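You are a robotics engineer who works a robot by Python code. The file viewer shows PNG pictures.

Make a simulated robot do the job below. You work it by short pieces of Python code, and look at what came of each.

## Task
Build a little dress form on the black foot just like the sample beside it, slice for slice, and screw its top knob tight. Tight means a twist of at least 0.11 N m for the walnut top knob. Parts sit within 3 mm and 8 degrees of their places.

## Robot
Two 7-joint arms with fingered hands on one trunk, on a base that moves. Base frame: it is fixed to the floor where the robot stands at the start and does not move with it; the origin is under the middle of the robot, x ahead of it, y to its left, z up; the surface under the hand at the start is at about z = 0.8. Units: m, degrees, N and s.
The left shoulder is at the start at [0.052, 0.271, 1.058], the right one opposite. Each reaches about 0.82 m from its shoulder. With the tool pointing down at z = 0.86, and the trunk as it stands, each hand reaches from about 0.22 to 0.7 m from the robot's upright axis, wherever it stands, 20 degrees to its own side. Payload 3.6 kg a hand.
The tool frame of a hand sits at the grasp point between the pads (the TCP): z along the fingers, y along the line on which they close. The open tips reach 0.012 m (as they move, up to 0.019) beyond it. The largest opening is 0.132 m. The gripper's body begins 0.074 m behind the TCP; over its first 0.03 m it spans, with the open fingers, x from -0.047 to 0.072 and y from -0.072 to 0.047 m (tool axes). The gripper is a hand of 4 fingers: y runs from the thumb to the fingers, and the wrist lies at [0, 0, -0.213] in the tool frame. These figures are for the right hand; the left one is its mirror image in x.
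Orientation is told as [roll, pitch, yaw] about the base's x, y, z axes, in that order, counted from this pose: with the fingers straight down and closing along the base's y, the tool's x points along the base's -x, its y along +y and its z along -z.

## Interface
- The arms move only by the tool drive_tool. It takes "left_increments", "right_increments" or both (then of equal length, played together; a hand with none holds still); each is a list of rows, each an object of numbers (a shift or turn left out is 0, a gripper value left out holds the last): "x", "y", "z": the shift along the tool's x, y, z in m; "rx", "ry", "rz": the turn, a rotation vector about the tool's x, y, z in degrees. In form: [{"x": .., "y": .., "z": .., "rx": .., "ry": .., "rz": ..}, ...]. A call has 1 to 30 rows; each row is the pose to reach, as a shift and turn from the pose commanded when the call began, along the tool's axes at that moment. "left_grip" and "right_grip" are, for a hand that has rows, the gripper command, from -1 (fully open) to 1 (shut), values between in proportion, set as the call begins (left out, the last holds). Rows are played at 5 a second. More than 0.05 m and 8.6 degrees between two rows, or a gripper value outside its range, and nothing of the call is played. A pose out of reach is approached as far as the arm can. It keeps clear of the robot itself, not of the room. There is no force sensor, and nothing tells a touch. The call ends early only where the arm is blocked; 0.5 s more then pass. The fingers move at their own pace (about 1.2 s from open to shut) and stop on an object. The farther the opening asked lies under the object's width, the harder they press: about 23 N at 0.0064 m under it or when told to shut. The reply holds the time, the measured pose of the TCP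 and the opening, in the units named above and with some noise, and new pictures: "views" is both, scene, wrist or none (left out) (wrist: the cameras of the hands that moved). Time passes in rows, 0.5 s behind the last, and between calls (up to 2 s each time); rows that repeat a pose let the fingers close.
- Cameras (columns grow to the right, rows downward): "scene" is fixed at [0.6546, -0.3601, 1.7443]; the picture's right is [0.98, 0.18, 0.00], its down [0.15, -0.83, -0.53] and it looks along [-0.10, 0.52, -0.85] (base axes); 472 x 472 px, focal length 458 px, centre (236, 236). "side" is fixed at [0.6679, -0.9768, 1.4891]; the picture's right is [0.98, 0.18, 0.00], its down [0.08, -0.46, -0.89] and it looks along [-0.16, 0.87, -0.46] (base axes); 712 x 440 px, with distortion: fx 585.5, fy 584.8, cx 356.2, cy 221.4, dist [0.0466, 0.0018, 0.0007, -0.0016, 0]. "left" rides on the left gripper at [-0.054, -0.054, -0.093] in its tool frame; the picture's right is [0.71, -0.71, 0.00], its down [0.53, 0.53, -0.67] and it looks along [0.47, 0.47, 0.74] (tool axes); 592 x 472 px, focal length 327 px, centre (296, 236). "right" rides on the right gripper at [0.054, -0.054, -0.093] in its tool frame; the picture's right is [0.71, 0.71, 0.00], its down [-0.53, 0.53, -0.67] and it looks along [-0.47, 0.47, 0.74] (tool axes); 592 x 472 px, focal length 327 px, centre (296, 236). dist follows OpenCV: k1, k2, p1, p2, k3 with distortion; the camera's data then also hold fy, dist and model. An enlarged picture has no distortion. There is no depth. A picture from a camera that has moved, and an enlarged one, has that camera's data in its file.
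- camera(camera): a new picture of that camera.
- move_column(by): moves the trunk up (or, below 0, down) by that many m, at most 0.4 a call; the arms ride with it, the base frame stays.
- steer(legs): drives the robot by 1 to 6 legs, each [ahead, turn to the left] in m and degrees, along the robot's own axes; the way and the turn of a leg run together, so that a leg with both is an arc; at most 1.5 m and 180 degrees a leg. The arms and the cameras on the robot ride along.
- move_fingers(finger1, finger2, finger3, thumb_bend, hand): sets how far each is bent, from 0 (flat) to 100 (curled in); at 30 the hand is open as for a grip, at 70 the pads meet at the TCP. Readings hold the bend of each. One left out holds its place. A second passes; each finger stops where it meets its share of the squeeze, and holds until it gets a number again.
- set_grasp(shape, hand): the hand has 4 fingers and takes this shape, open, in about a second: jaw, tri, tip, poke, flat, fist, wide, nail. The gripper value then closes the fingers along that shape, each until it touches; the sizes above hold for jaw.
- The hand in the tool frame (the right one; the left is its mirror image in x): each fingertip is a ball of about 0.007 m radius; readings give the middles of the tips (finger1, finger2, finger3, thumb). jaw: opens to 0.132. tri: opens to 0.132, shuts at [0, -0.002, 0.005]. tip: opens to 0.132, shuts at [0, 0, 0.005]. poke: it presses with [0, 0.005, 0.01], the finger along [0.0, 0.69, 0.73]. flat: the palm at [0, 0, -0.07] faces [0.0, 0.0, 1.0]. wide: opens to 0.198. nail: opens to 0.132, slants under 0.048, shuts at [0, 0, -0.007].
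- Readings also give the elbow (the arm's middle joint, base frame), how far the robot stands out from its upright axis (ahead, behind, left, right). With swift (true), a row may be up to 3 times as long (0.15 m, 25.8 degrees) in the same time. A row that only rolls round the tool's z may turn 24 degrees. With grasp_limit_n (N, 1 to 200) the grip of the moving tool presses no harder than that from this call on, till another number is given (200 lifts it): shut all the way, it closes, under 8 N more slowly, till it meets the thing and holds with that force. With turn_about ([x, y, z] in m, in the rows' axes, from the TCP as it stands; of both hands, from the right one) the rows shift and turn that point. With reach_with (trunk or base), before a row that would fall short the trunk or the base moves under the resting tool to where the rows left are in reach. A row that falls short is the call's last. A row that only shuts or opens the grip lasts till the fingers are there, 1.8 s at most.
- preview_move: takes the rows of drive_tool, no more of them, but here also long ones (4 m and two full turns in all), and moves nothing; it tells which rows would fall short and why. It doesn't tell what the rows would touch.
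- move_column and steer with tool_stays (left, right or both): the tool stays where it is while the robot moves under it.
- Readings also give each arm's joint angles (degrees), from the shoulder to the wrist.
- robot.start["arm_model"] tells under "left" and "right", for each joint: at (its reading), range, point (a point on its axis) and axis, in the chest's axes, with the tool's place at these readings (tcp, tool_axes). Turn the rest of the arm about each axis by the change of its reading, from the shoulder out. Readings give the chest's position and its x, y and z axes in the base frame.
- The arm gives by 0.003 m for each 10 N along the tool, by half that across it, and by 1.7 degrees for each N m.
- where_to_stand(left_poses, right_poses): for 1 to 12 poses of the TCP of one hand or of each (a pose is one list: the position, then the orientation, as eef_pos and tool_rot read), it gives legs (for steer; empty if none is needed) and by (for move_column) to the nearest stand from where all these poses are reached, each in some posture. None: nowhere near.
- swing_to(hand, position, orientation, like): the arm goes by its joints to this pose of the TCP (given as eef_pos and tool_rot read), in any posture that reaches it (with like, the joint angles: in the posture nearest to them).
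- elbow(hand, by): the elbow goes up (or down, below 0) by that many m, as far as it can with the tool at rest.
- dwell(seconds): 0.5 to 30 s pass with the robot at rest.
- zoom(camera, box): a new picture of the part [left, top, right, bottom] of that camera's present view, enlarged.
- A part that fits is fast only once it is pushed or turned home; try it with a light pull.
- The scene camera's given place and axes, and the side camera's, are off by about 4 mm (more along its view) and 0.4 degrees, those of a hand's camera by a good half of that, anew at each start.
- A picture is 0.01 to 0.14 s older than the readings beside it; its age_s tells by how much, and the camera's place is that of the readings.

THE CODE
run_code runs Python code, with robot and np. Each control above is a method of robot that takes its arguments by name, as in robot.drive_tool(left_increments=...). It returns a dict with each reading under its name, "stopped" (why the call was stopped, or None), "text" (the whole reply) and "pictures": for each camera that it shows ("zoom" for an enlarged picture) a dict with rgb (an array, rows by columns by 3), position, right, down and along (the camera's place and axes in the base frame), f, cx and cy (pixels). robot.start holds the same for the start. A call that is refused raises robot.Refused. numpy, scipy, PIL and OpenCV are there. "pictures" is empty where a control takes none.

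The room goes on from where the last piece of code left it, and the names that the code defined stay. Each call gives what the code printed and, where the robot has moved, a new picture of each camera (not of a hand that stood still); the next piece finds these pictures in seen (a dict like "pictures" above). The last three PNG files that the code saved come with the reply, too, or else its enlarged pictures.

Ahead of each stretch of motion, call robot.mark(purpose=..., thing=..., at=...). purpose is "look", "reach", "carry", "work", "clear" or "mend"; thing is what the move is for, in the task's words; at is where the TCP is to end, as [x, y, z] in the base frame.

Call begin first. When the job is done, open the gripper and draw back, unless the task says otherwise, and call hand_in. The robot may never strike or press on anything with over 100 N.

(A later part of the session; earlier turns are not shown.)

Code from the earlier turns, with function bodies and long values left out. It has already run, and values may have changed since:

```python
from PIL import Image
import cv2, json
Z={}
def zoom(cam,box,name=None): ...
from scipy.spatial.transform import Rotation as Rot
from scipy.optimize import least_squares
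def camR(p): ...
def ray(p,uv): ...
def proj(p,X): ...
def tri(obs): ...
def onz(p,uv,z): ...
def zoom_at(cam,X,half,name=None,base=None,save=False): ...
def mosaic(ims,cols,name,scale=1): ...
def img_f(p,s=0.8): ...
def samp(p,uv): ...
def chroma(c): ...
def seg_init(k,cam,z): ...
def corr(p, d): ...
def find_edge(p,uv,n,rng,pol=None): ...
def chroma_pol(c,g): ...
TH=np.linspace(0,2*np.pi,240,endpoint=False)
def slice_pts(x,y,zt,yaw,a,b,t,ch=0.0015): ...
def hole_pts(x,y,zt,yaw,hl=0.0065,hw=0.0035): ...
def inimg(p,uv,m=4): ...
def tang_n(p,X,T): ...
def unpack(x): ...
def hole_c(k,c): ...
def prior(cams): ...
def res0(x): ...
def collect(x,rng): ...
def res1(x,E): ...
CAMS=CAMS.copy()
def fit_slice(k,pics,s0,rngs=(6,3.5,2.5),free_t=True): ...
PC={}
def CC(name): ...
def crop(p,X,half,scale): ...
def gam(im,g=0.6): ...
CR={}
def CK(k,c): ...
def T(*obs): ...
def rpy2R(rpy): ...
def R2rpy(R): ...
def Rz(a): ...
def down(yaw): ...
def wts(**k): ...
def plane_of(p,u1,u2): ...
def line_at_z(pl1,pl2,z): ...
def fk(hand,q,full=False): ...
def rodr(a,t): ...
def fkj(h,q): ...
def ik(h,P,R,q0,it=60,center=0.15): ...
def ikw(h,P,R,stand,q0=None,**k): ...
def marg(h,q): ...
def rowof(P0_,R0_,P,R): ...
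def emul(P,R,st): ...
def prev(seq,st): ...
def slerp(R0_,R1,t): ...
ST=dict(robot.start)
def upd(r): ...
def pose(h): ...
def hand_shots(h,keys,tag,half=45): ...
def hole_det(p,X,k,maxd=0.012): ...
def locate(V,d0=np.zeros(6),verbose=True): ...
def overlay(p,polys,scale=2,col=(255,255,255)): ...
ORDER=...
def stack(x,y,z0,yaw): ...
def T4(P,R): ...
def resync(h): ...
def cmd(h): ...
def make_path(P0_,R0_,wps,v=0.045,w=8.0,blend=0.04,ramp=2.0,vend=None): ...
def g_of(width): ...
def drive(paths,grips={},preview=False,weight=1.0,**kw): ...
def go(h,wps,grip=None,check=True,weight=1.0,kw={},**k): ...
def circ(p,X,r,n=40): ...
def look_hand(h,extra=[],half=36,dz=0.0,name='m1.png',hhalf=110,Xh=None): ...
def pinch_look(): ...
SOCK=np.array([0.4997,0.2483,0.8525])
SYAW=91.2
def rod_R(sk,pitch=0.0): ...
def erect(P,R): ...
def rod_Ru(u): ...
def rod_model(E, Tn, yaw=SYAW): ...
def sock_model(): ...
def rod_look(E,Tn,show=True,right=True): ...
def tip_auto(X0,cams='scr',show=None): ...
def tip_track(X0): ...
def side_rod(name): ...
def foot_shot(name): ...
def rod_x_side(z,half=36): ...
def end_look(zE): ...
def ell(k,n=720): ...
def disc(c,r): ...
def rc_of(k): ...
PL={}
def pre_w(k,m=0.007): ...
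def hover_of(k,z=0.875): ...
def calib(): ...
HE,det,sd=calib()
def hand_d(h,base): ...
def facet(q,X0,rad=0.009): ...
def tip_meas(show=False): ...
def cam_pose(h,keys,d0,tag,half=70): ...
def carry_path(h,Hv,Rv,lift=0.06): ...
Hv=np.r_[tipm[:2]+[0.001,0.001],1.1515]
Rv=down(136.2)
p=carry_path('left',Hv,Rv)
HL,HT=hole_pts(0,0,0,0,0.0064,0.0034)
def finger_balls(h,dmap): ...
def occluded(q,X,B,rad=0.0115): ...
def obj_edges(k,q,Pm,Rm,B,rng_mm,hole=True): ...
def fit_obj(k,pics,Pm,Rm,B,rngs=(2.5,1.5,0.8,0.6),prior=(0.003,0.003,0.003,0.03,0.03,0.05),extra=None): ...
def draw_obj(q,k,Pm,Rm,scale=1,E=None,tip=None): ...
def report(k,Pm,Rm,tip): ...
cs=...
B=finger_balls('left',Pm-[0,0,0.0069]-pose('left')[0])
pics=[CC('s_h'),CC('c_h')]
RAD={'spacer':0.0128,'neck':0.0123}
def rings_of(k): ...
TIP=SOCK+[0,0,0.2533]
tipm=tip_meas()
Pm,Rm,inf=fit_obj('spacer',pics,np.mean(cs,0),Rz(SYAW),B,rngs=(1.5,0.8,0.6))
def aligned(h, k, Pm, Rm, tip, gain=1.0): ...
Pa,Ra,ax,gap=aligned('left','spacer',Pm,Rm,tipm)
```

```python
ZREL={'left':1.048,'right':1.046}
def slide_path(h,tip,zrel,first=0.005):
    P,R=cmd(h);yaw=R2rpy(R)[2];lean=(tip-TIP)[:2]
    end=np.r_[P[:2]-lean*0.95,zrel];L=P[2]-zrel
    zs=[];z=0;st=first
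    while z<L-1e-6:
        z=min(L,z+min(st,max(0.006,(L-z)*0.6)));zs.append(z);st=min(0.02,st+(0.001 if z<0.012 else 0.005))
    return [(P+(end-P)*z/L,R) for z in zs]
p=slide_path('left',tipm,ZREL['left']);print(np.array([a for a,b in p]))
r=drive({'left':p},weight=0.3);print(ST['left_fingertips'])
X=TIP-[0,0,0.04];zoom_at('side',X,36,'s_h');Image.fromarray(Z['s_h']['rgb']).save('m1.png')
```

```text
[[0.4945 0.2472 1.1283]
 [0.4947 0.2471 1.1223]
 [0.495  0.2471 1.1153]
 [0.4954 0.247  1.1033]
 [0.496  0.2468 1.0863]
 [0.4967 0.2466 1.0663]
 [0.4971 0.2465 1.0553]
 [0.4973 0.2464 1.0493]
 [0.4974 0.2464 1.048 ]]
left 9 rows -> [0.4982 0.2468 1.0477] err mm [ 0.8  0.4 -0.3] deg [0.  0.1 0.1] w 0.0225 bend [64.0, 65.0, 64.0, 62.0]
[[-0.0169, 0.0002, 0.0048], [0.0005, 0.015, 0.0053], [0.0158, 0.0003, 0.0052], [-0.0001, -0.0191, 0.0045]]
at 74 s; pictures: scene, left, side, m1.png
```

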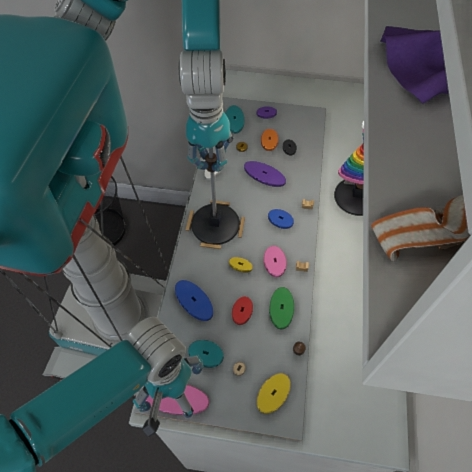

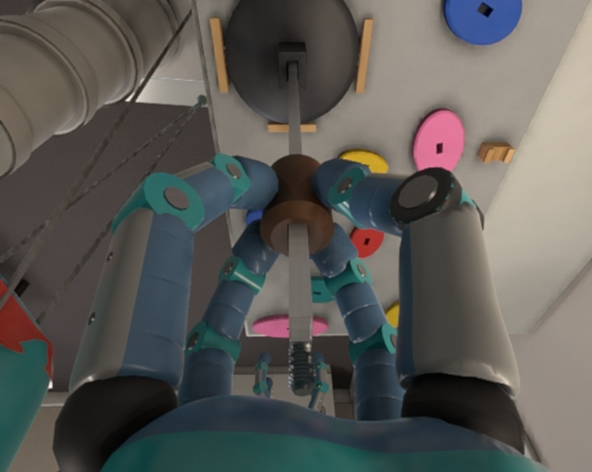

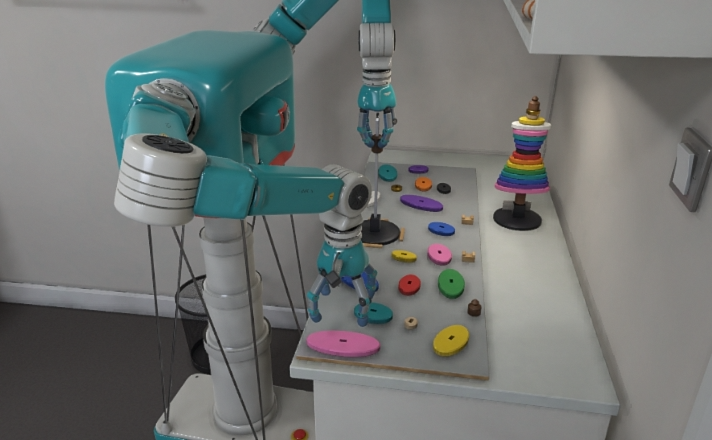

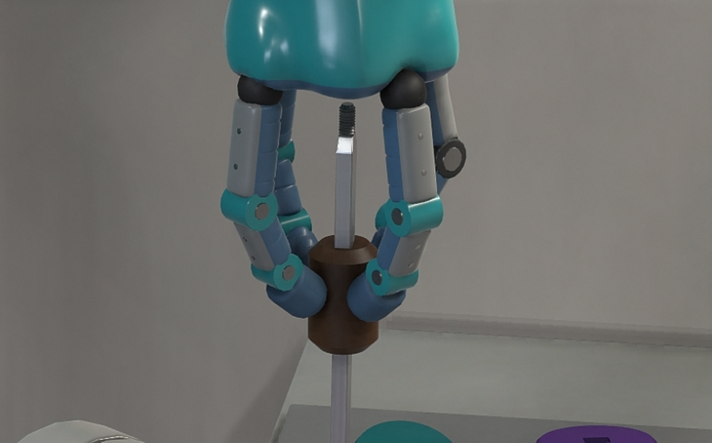

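```python
def leave_path(h,Hv,Rv):
    P,R=cmd(h);d=Hv-P;dh=np.r_[d[:2],0];L=np.linalg.norm(dh);u=dh/L
    top=np.r_[P[:2],1.150]
    w2=top+u*min(0.11,0.75*L)-[0,0,0.012]
    w3=Hv+[0,0,0.05]
    return [(P,R)]*2+make_path(P,R,[(top,R),(w2,slerp(R,Rv,0.3)),(w3,Rv),(Hv,Rv)],blend=0.025)
def rod_clear(h,p,w):
    # least distance between the hand and the rod along a path (mm)
    rod=np.array([TIP-[0,0,z] for z in np.linspace(0,0.25,26)]);r=w/2+0.0072;pts=[]
    for a in range(4):
        d=np.array([np.cos(a*np.pi/2),np.sin(a*np.pi/2),0]);pts+=[d*r+[0,0,0.007],d*(r+0.016)+[0,0,-0.008],d*(0.5*r+0.037)+[0,0,-0.036],d*0.04+[0,0,-0.075]]
    pts.append([0.062 if h=='right' else -0.062,-0.062,-0.1]);pts=np.array(pts);out=[]
    for (a,b),(a2,b2) in zip(p[:-1],p[1:]):
        for f in(0,0.33,0.66):
            X=a+(a2-a)*f+pts@b.T;out.append(np.linalg.norm(X[:,None]-rod[None],axis=-1).min()-0.015)
    return round(min(out)*1000)
def stack_look(name='m1.png'):
    X=SOCK+[0,0,0.10];q=corr(zoom_at('side',X,80),CAMS[1]);CR['stack']=q;Image.fromarray(q['rgb']).save(name)
Hv,Rv=hover_of('purple_L',0.885);p=leave_path('left',Hv,Rv);print('rod clearance',rod_clear('left',p[2:],pre_w('purple_L')))
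if 'every row' in drive({'left':p},preview=True):
    robot.mark(purpose='clear',thing='walnut spacer',at=list(map(float,Hv)))
    r=drive({'left':p},{'left':g_of(pre_w('purple_L'))});print(ST['left_joint angles'])
    stack_look();tipm=tip_meas()
```

```text
rod clearance 20
preview 15 rows: every row is in reach
left 15 rows -> [0.5982 0.4235 0.8839] err mm [ 0.7 -1.7 -1.1] deg [-0.   0.1  0.3] w 0.0886 bend [43.0, 43.0, 43.0, 44.0]
[105.3, 56.7, -126.4, 107.6, -76.7, 45.9, 84.0]
tip off [-0.1   0.78  0.  ] tri [-0.12  0.96 -0.24] [0.0, 0.0] areas [25, 22]
at 78 s; pictures: scene, left, side, m1.png
```

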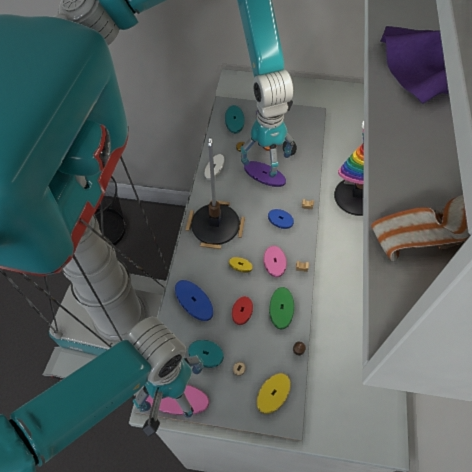

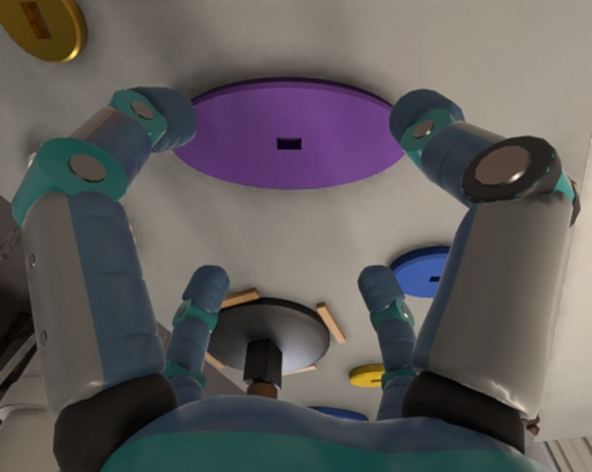

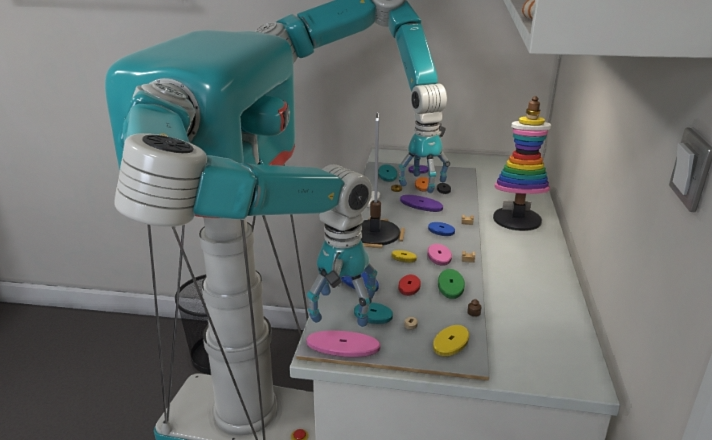

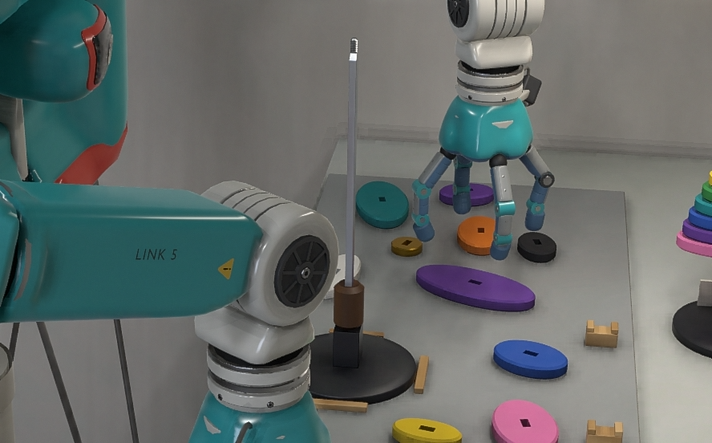

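```python
MOUNT={'left':np.array([-0.0524,-0.0530,-0.0906]),'right':np.array([0.0565,-0.0555,-0.0960])}
DZ={'left':-0.0044,'right':0.0008}   # map z minus given z of the hand camera
def hand_pic(h,X,half):
    b=robot.camera(camera=h)['pictures'][h];q=zoom_at(h,X,half,base=b)
    # use the steadier commanded orientation, and the camera's calibrated mount
    P,R=pose(h);Rc=cmd(h)[1];Rm=Rot.from_matrix([R,Rc]).mean().as_matrix();j=6 if h=='left' else 12
    Rn=Rm@Rot.from_rotvec(HE[j:j+3]).as_matrix()@R.T@camR(q).T
    q=dict(q);q['right'],q['down'],q['along']=Rn.T;q['position']=P+Rm@MOUNT[h];return q,Rm
ZOFF={h:DZ[h]+0.093+MOUNT[h][2] for h in DZ}   # map z minus read z of the TCP
print(ZOFF)
def see_part(k,show='m2.png'):
    h=PL[k]['h'];P,R=pose(h);X=PC[k][:3]-[0,0,ZOFF[h]]
    half=min(200,max(60,1.25*PC[k][4]*327/0.17+15));q,Rh=hand_pic(h,X,half)
    B=finger_balls(h,np.zeros(3));c=hole_det(q,X,k,0.015)
    X0=onz(q,c,X[2]) if c is not None else X
    Pm,Rm,inf=fit_obj(k,[q],X0,Rz(np.degrees(PC[k][3])),B,rngs=(1.5,0.8,0.5),prior=(0.005,0.005,0.001,0.003,0.003,0.02))
    print(k,'seen-map',((Pm-X)*1000).round(1),'yaw diff',round((np.degrees(np.arctan2(Rm[1,0],Rm[0,0])-PC[k][3])+90)%180-90,1),{a:b for a,b in inf.items() if a!='E'},c is not None)
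    if show: Image.fromarray(draw_obj(q,k,Pm,Rm)).save(show)
    return Pm,Rm,inf
def descend(k,Pm,Rm,dz=0.0,dyaw=0.0,margin=0.007):
    h=PL[k]['h'];P,R=cmd(h);Pr,_=pose(h);t=rings_of(k)[1]
    tcp=Pm+[0,0,-t+0.0133+dz];G=P+(tcp-Pr);Rg=down(PL[k]['yaw']+dyaw)
    robot.mark(purpose='reach',thing=NAME[k],at=list(map(float,G)))
    return go(h,[(G+[0,0,0.025],Rg),(G,Rg)],grip=g_of(pre_w(k,margin)),v=0.028,blend=0.01,check=False,kw=dict(grasp_limit_n=10))
NAME=dict(pink_L='large pink slice',purple_L='large purple slice',blue_L='large blue slice',teal_L='large teal slice',green='green slice',yellow_L='large yellow slice',orange='orange slice',red='red slice',black='black slice',purple_S='small purple slice',blue_S='small blue slice',teal_S='small teal slice',pink_S='small pink slice',white='white slice',yellow_S='small yellow slice',neck='pale wooden neck slice',brass='brass ring')
k='pink_L';Pm,Rm,inf=see_part(k)
if inf['inl']>0.8:
    r=descend(k,Pm,Rm);print(ST['right_fingertips']);Pm,Rm,inf=see_part(k);print('tcp-top',(pose('right')[0]-Pm)*1000);look_hand('right',dz=0.01,hhalf=200)
```

```text
{'left': np.float64(-0.0020000000000000018), 'right': np.float64(-0.0022000000000000075)}
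pink_L seen-map [-1.2 -1.8 -1.3] yaw diff -0.3 {'n': [97], 'inl': 1.0, 'sd': array([0.22, 0.19, 0.45])} True
right 5 rows -> [ 0.502  -0.1705  0.8211] err mm [-2.5  3.2 -0.1] deg [ 0.  0. -0.] w 0.0897 bend [42.0, 42.0, 42.0, 43.0]
[[0.0515, 0.0005, 0.0056], [-0.0003, 0.0523, 0.0053], [-0.0519, 0.0004, 0.0053], [-0.0001, -0.0519, 0.0061]]
pink_L seen-map [-2.4  1.  -2.1] yaw diff -0.2 {'n': [85], 'inl': 1.0, 'sd': array([0.12, 0.18, 0.26])} True
tcp-top [-1.2559  0.9373  2.0715]
at 80 s; pictures: scene, right, side, m2.png, m1.png
```

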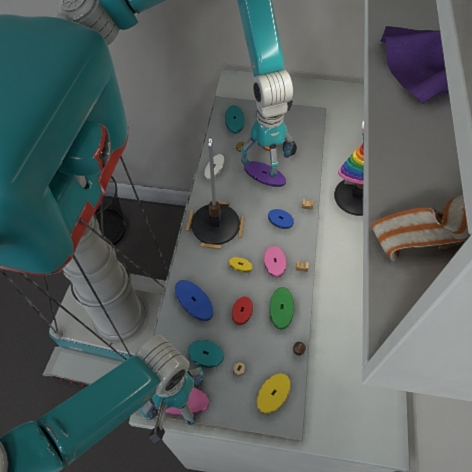

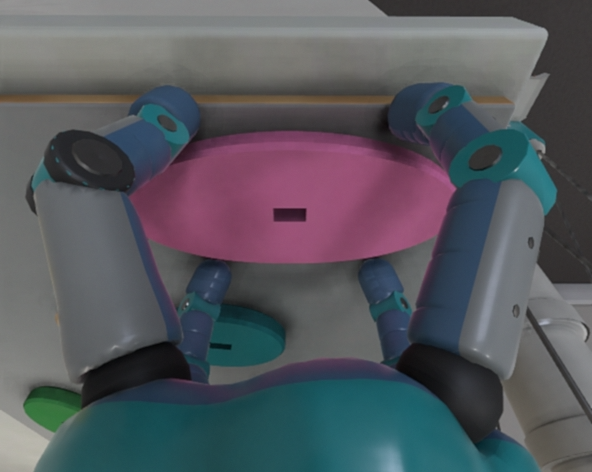

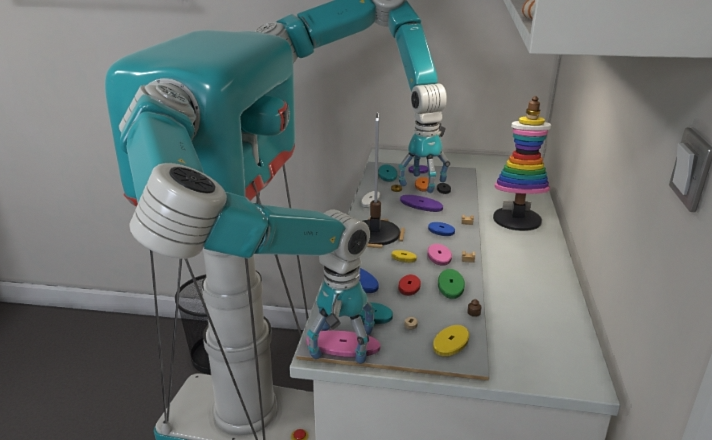

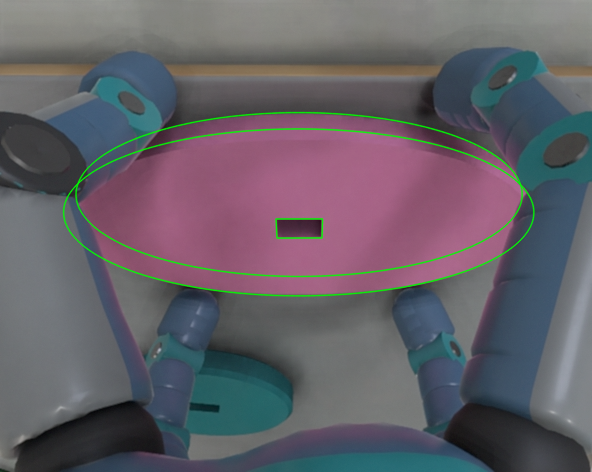

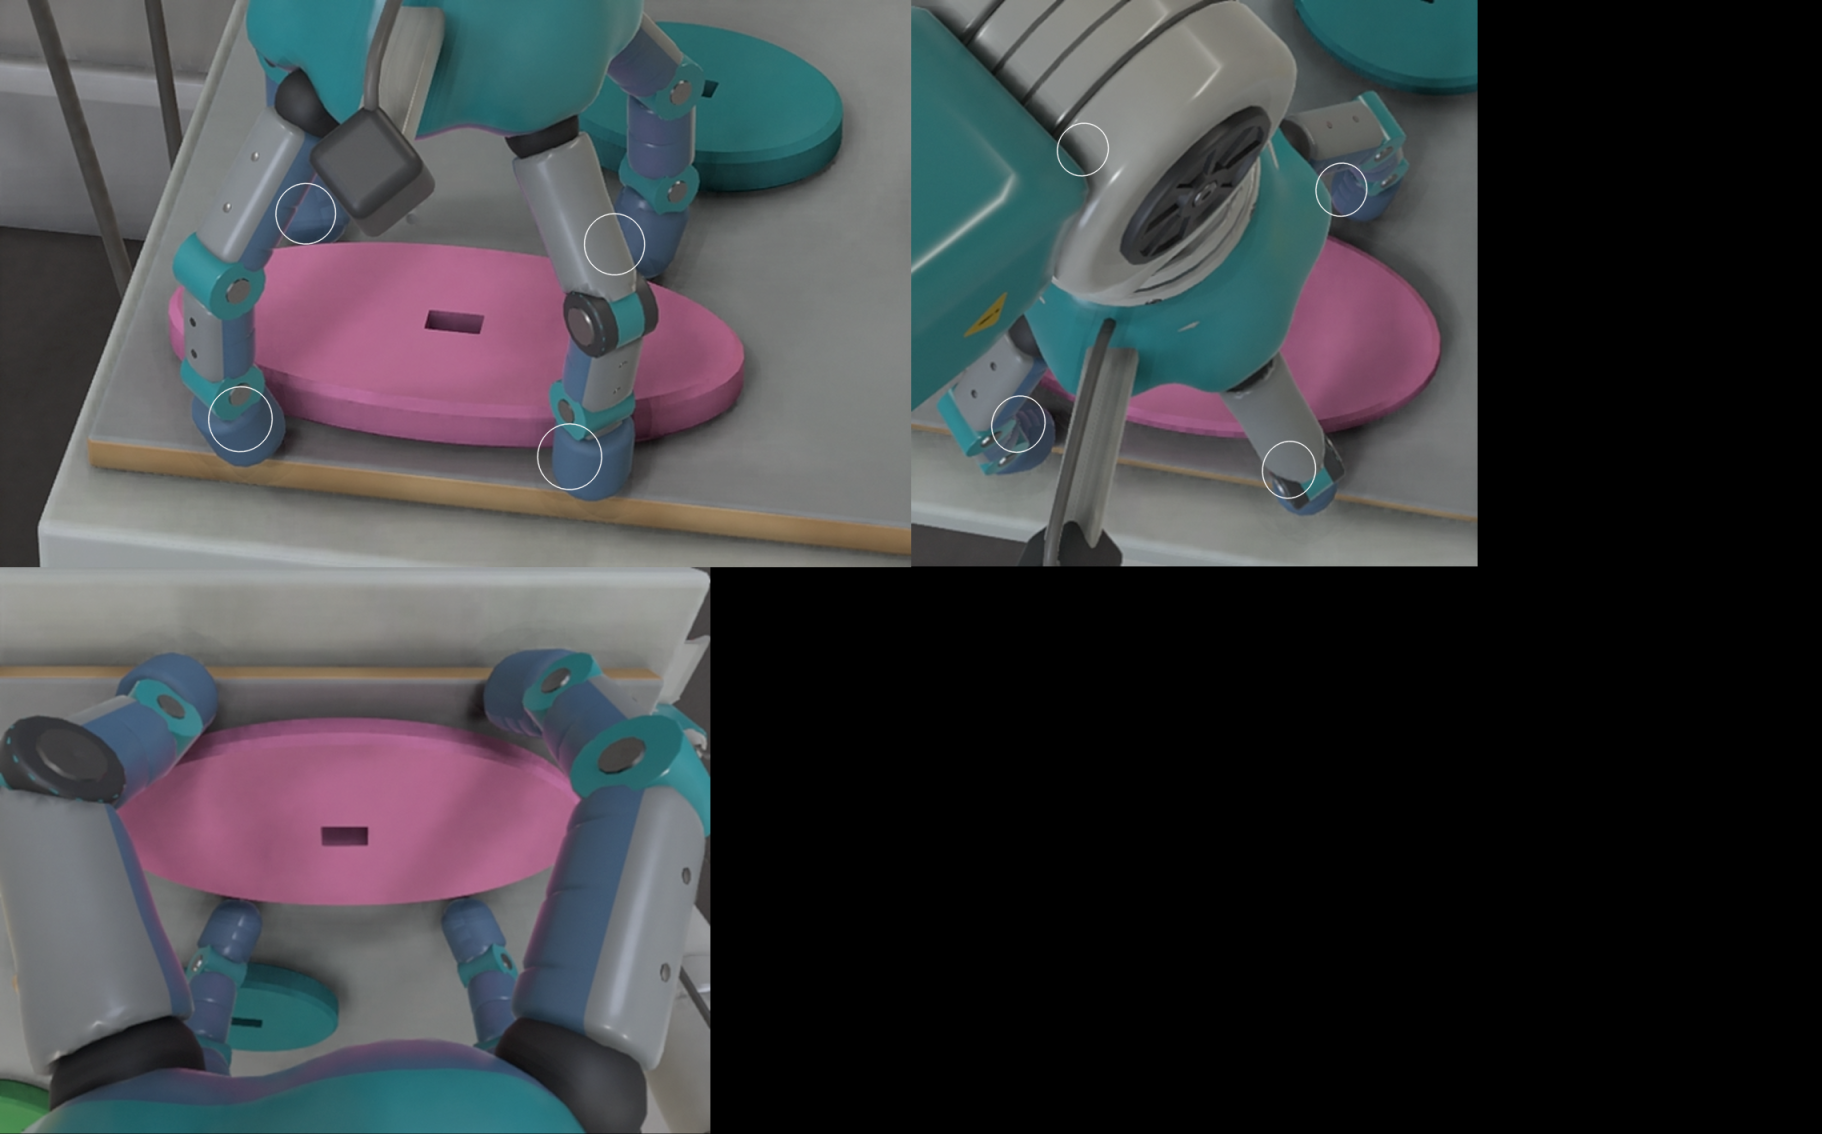

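```python
def close_on(k,Pm,dz=0.0):
    h=PL[k]['h'];P,R=cmd(h);Pr,_=pose(h);t=rings_of(k)[1];d=Pm+[0,0,-t+0.0133+dz]-Pr
    d=np.clip(d,-0.003,0.003)*np.array([0.8,0.8,0.8])
    rows=[(P+d,R)]*3 if np.linalg.norm(d)>0.0009 else [(P,R)]
    return drive({h:rows},{h:1.0},weight=0.5,grasp_limit_n=10)
def in_hand(k,show='m2.png'):
    h=PL[k]['h'];P,R=pose(h);t=rings_of(k)[1]
    X=P+R@[0,0,0.0133-t];half=min(200,max(60,1.2*PC[k][4]*327/0.12+15));q,Rh=hand_pic(h,X,half)
    R0_=Rh@down(PL[k]['yaw']).T@Rz(np.degrees(PC[k][3]))
    B=finger_balls(h,np.zeros(3));c=hole_det(q,X,k,0.012);X0=onz(q,c,X[2]) if c is not None else X
    Pm,Rm,inf=fit_obj(k,[q],X0,R0_,B,rngs=(2.0,1.2,0.7,0.5),prior=(0.004,0.004,0.002,0.04,0.04,0.06))
    dr=Rot.from_matrix(Rm@R0_.T).as_rotvec(degrees=True)
    print(k,'in hand: off',((Pm-X)*1000).round(1),'rot',dr.round(1),{a:b for a,b in inf.items() if a!='E'})
    if show: Image.fromarray(draw_obj(q,k,Pm,Rm)).save(show)
    return Rh.T@(Pm-P),Rh.T@Rm,inf
r=close_on(k,Pm);print(ST['right_fingertips']);IH=in_hand(k)
```

```text
right 3 rows -> [ 0.5037 -0.1731  0.822 ] err mm [-1.2  0.6  1.5] deg [ 0.1  0.  -0. ] w 0.0743 bend [48.0, 47.0, 47.0, 47.0]
[[0.0445, 0.0009, 0.0058], [-0.0003, 0.0442, 0.0051], [-0.0439, 0.0005, 0.0047], [0.0006, -0.0445, 0.0043]]
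pink_L in hand: off [ 0.5  0.1 -0.3] rot [ 0.1 -0.  -0.6] {'n': [69], 'inl': 1.0, 'sd': array([0.15, 0.35, 0.53])}
at 81 s; pictures: scene, right, side, m2.png
```

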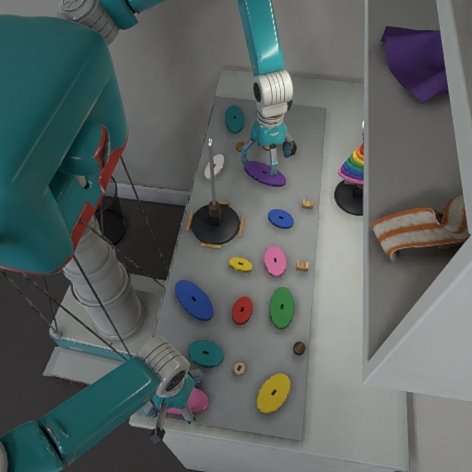

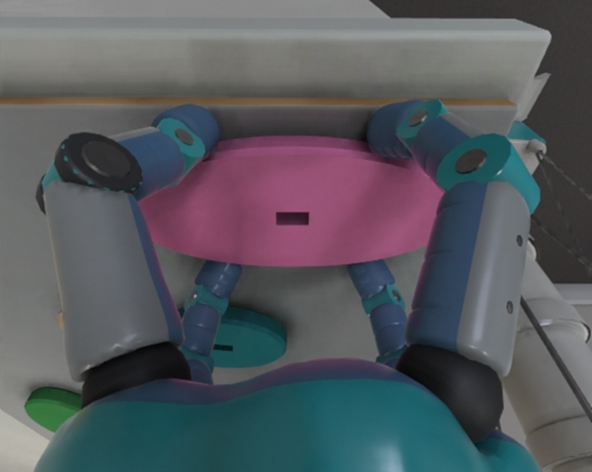

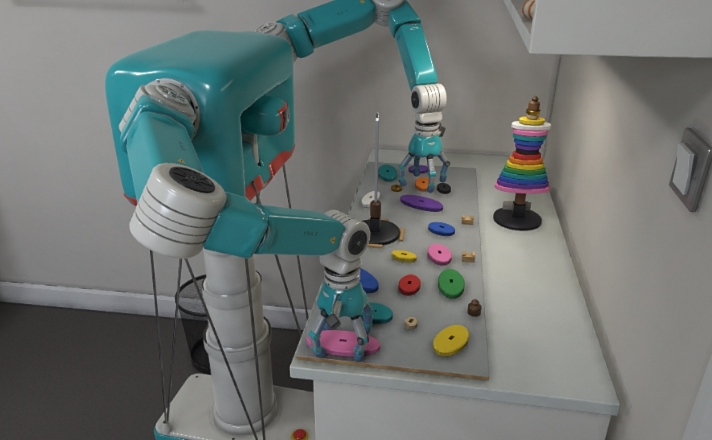

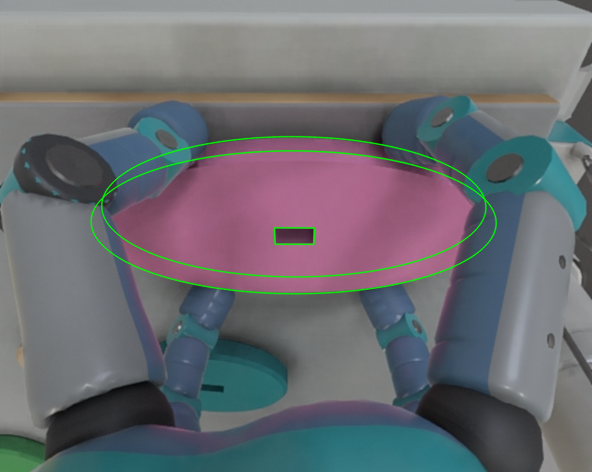

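```python
TOPB={'left':np.array([-0.002,-0.0022,0.002]),'right':np.array([0.0,0.0007,0.0025])}  # reading minus map at the rod's top
def carry_path(h,Hv,Rv,lift=0.05,far=0.12):
    P,R=cmd(h);d=Hv-P;dh=np.r_[d[:2],0];L=np.linalg.norm(dh);u=dh/L
    w1=P+[0,0,lift];w2=Hv-u*min(far,L)+[0,0,0.008]
    return make_path(P,R,[(w1,R),(w2,slerp(R,Rv,0.85)),(Hv,Rv)],blend=0.035,ramp=2.5)
def part_clear(k,p,IH,nstack):
    Lr,t=rings_of(k);L=np.r_[Lr[::12],Lr[720::12]*[0.6,0.6,1],Lr[720::12]*[0.2,0.2,1]];L=IH[0]+L@IH[1].T
    ob=[TIP-[0,0,z] for z in np.linspace(0,0.25,51)]
    for i,j in enumerate(ORDER[:nstack]): ob+=list(SOCK+[0,0,0.04+0.012*(i+1)]+rings_of(j)[0][240:480:10]@Rz(SYAW).T)
    ob=np.array(ob);best=1
    for (a,b),(a2,b2) in zip(p[:-1],p[1:]):
        for f in(0,0.33,0.66): best=min(best,np.linalg.norm((a+(a2-a)*f+L@b.T)[:,None]-ob[None],axis=-1).min())
    return round(best*1000)
def carry(k,IH,tipm,gap=0.010):
    h=PL[k]['h'];t=rings_of(k)[1];Rv=down(PL[k]['py']);Ro=Rv@IH[1]
    dy=(SYAW-np.degrees(np.arctan2(Ro[1,0],Ro[0,0]))+90)%180-90;Rv=Rz(dy)@Rv
    Hv=tipm+[0,0,gap]+TOPB[h]-Rv@(IH[0]-IH[1][:,2]*t)
    p=carry_path(h,Hv,Rv,far=PC[k][4]+0.055);c=part_clear(k,p,IH,ORDER.index(k));rc=rod_clear(h,p[:-3],2*PL[k]['rc']-0.0144);print('part clearance',c,'hand',rc)
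    if c<7 or 'every row' not in drive({h:p},preview=True): raise RuntimeError('path')
    robot.mark(purpose='carry',thing=NAME[k]+' onto the rod',at=list(map(float,np.r_[Hv[:2],zrel_of(k)])))
    return drive({h:p})
def zrel_of(k):
    h=PL[k]['h'];seat=SOCK[2]+0.04+0.012*ORDER.index(k)
    return max(ZREL[h],seat+0.0133+0.0025+0.0025)
def at_hover(k,show='m1.png'):
    h=PL[k]['h'];IH=in_hand(k,None);P,R=pose(h);Rc=cmd(h)[1];Rh=Rot.from_matrix([R,Rc]).mean().as_matrix()
    P0_=P-TOPB[h]+Rh@IH[0];R0_=Rh@IH[1]
    zoom_at('side',P0_,36,'s_h');zoom_at('scene',P0_,39,'c_h');pics=[CC('s_h'),CC('c_h')]
    best=None
    for st in([0,0,0],[0.002,0,0],[-0.002,0,0],[0,0.0025,0],[0,-0.0025,0]):
        B=finger_balls(h,-TOPB[h]+st)
        Pm,Rm,inf=fit_obj(k,pics,P0_+st,R0_,B,rngs=(2.5,1.5,0.8,0.6),prior=(0.003,0.003,0.002,0.01,0.01,0.01))
        sc=inf['inl']*sum(inf['n'])
        if best is None or sc>best[0]: best=(sc,Pm,Rm,inf)
        if inf['inl']>0.93: best=(sc,Pm,Rm,inf);break
    _,Pm,Rm,inf=best
    print('fixed cams: shift',((Pm-P0_)*1000).round(1),'rot',Rot.from_matrix(Rm@R0_.T).as_rotvec(degrees=True).round(1),{a:b for a,b in inf.items() if a!='E'})
    inf['shift']=Pm-P0_
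    if show: mosaic([draw_obj(crop(q,Pm,150,2),k,Pm,Rm,tip=tipm) for q in pics],2,show)
    return Pm,Rm,inf
tipm=tip_meas()
r=carry(k,IH,tipm);print(ST['right_joint angles'])
Pm,Rm,inf=at_hover(k);report(k,Pm,Rm,tipm)
```

```text
tip off [-0.06  0.83  0.  ] tri [-0.07  0.88 -0.09] [0.0, 0.0] areas [23, 22]
part clearance 14 hand 43
preview 16 rows: every row is in reach
right 16 rows -> [0.5013 0.2524 1.1304] err mm [ 1.8  2.1 -1.5] deg [ 0.4 -0.1  0.1] w 0.0708 bend [49.0, 49.0, 49.0, 48.0]
[116.6, 15.4, -72.5, 80.4, 113.3, -91.6, 40.8]
pink_L in hand: off [ 2.  -1.1 -1.9] rot [ 0.6 -0.1  0. ] {'n': [68], 'inl': 0.94, 'sd': array([0.44, 0.15, 0.65])}
fixed cams: shift [-1.4  2.   1.9] rot [-0.9 -0.2 -0.5] {'n': [87, 64], 'inl': 0.97, 'sd': array([0.1 , 0.27, 0.14])}
pink_L bottom-tip mm [2.31 3.43 8.87] yaw -88.6 tilt [-0.4  0.1]
at 85 s; pictures: scene, right, side, m1.png
```

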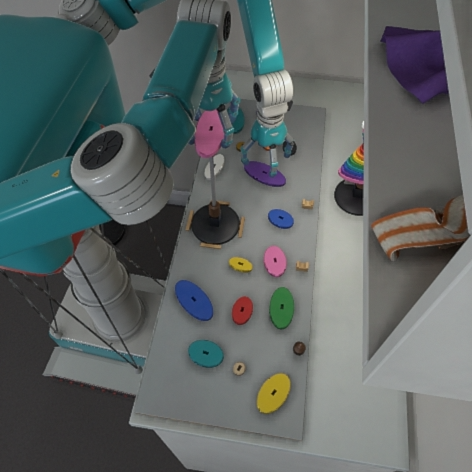

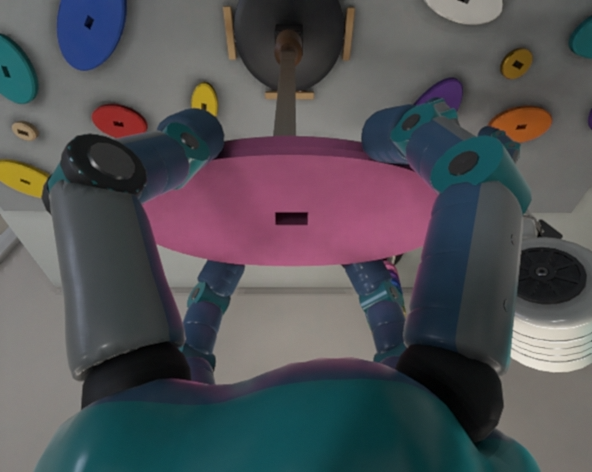

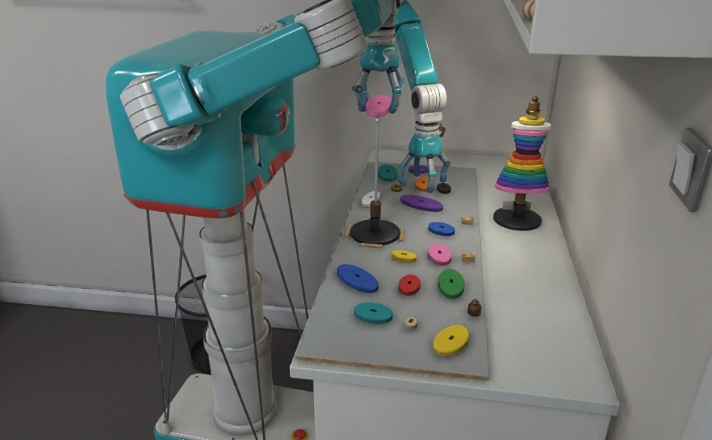

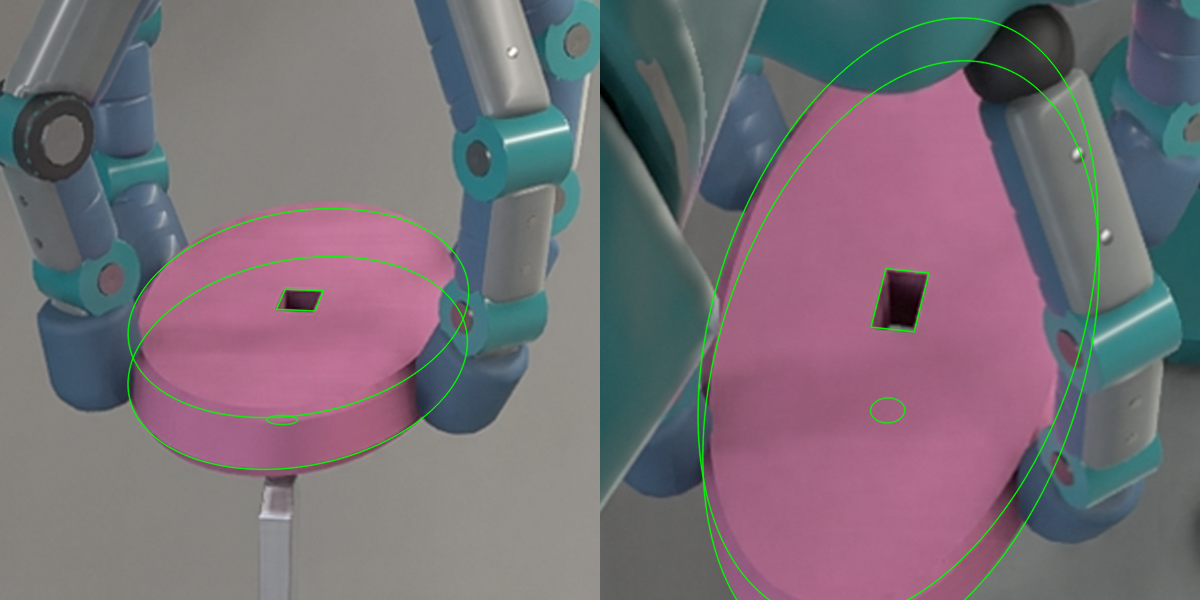

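```python
Pold=Pm.copy();b=robot.camera(camera='right')['pictures']['right'];print(b['position'],pose('right')[0]+pose('right')[1]@[0.054,-0.054,-0.093])
Pm,Rm,inf=at_hover(k,None);report(k,Pm,Rm,tipm);print((Pm-Pold)*1000)
V=cam_pose('right',[j for j in ORDER if j!='pink_L'],np.r_[0,0,0.001,0,0,0],'r_top',half=50)
hh=corr(zoom_at('right',[SOCK[0],SOCK[1],0.99],60,base=V['base']),V['d'])
Image.fromarray(overlay(hh,rod_model(SOCK-[0,0,0.0335],tipm-[0,0,0.0113]),1.3,(255,255,0))).save('m1.png')
print('camera in map',V['base']['position']+V['d'][:3],'-> tcp',V['base']['position']+V['d'][:3]-pose('right')[1]@MOUNT['right'],'slice top',Pm)
```

```text
[0.4239 0.2488 1.2231] [0.4249 0.2493 1.2233]
pink_L in hand: off [ 2.  -1.1 -1.8] rot [ 0.6 -0.1  0. ] {'n': [68], 'inl': 0.93, 'sd': array([0.44, 0.15, 0.65])}
fixed cams: shift [-1.4  2.   1.9] rot [-0.9 -0.2 -0.5] {'n': [87, 64], 'inl': 0.97, 'sd': array([0.1 , 0.27, 0.14])}
pink_L bottom-tip mm [2.31 3.41 8.88] yaw -88.6 tilt [-0.4  0.1]
[-0.0043 -0.022   0.009 ]
r_top 6 [-1.5  1.4  0.3] [ 0.17 -0.06 -0.05] rms 0.61 sd [0.66 0.48 0.29]
camera in map [0.4224 0.2502 1.2234] -> tcp [0.5017 0.2527 1.1275] slice top [0.5019 0.2526 1.1267]
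at 85 s; pictures: m1.png
```

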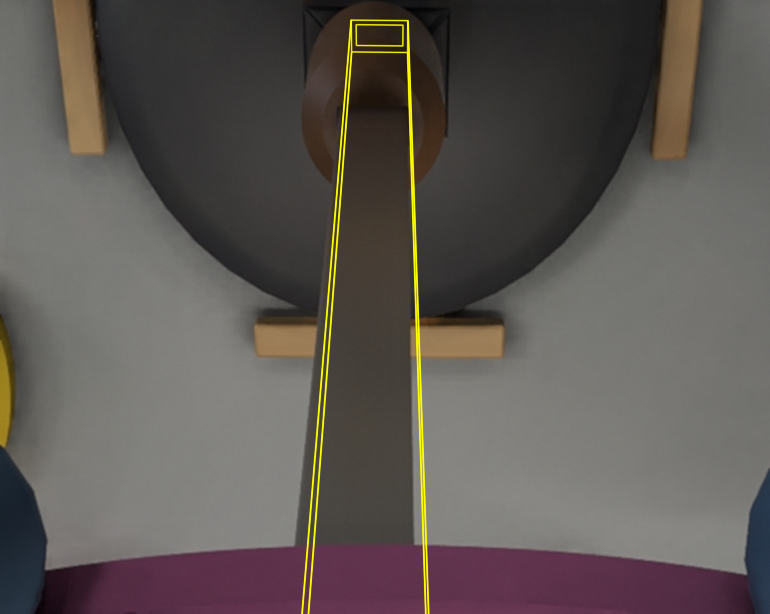

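```python
def line_up(k,Pm,Rm,tipm,zs,gain=1.0):
    h=PL[k]['h'];Pa,Ra,ax,gap=aligned(h,k,Pm,Rm,tipm,gain)
    return drive({h:[(Pa+ax*z,Ra) for z in zs]},weight=0.3)
r=line_up(k,Pm,Rm,tipm,(0.006,0.003))
Pm,Rm,inf=at_hover(k);report(k,Pm,Rm,tipm)
```

```text
right 2 rows -> [0.4975 0.2492 1.1248] err mm [-1.1  1.  -0.2] deg [0.1 0.2 0.1] w 0.0708 bend [49.0, 49.0, 49.0, 48.0]
pink_L in hand: off [ 1.7 -1.  -2. ] rot [ 0.6 -0.1 -0.1] {'n': [68], 'inl': 0.91, 'sd': array([0.43, 0.16, 0.62])}
fixed cams: shift [-0.5  0.4  3.1] rot [-0.9 -0.1 -0.3] {'n': [89, 65], 'inl': 0.95, 'sd': array([0.09, 0.24, 0.12])}
pink_L bottom-tip mm [-0.99 -1.39  4.26] yaw -88.6 tilt [0.4 0.4]
at 85 s; pictures: scene, right, side, m1.png
```

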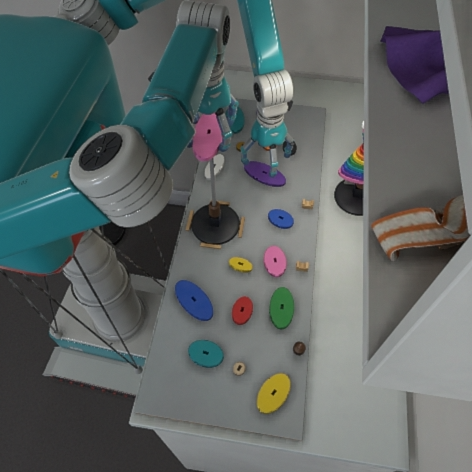

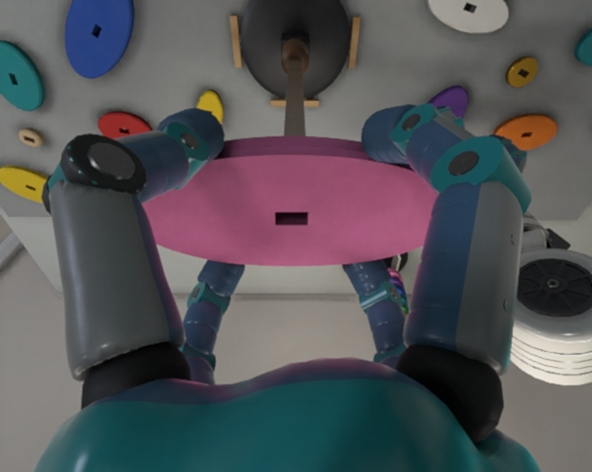

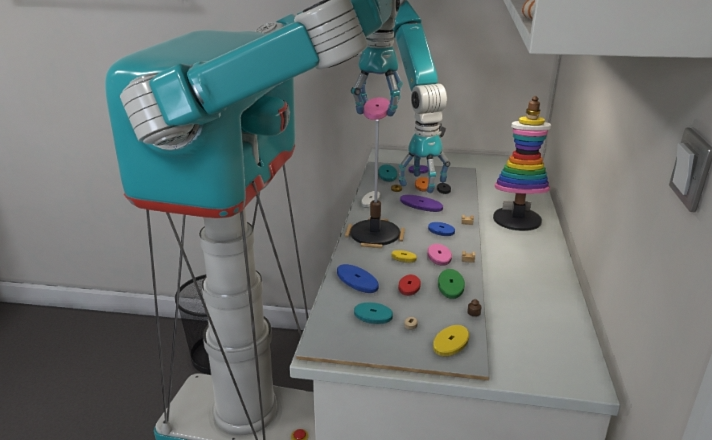

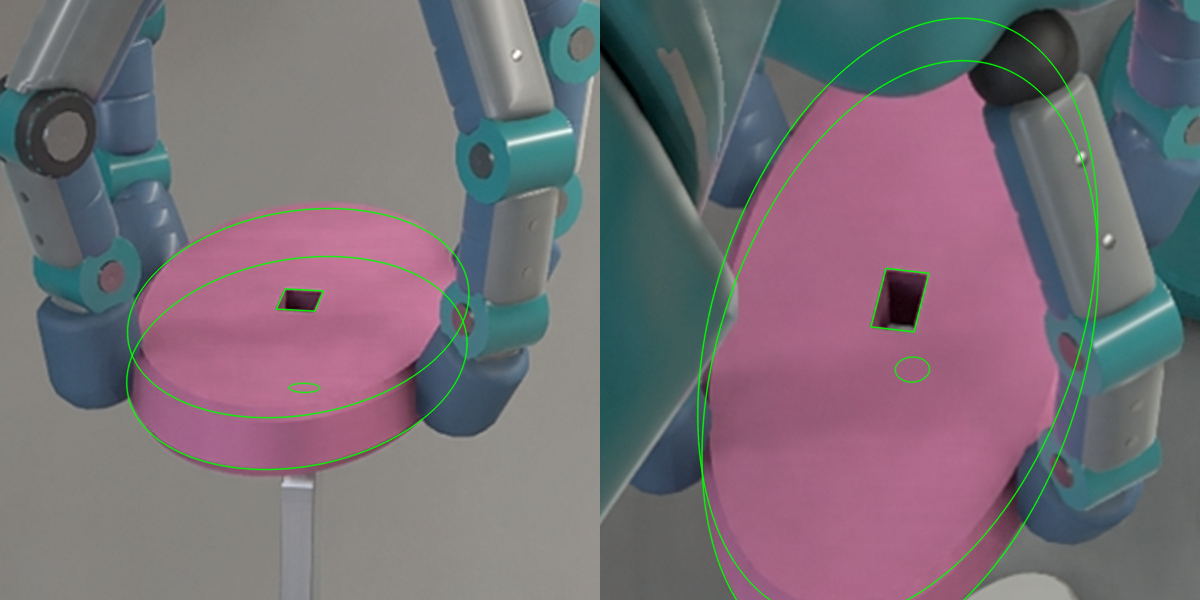

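```python
def enter(k,Pm,Rm,tipm,gain=0.75,depth=0.008,relax=0.0):
    h=PL[k]['h'];Pa,Ra,ax,gap=aligned(h,k,Pm,Rm,tipm,0.7);P,R=cmd(h)
    Pa[:2]=P[:2]+gain*(Pa-P)[:2]+relax*(pose(h)[0]-P)[:2]
    zs=[];z=gap
    while z>-depth+1e-4:
        z=max(-depth,z-(0.004 if z>0.006 else 0.003));zs.append(z)
    return drive({h:[(Pa+ax*z,Ra) for z in zs]},weight=0.3)
r=enter(k,Pm,Rm,tipm)
Pm,Rm,inf=at_hover(k);report(k,Pm,Rm,tipm)
```

```text
right 5 rows -> [0.4988 0.251  1.1126] err mm [-0.3  1.6 -0.2] deg [-0.2 -0.1 -0.2] w 0.0707 bend [49.0, 49.0, 49.0, 48.0]
pink_L in hand: off [ 1.5 -0.5 -1.5] rot [ 0.8  0.5 -0.3] {'n': [67], 'inl': 0.94, 'sd': array([0.5 , 0.17, 0.8 ])}
fixed cams: shift [-0.6 -0.8  1.9] rot [-1.1 -0.6 -0.2] {'n': [88, 60], 'inl': 0.99, 'sd': array([0.09, 0.24, 0.13])}
pink_L bottom-tip mm [ 0.   -0.19 -8.61] yaw -89.1 tilt [-0.   0.3]
at 87 s; pictures: scene, right, side, m1.png
```

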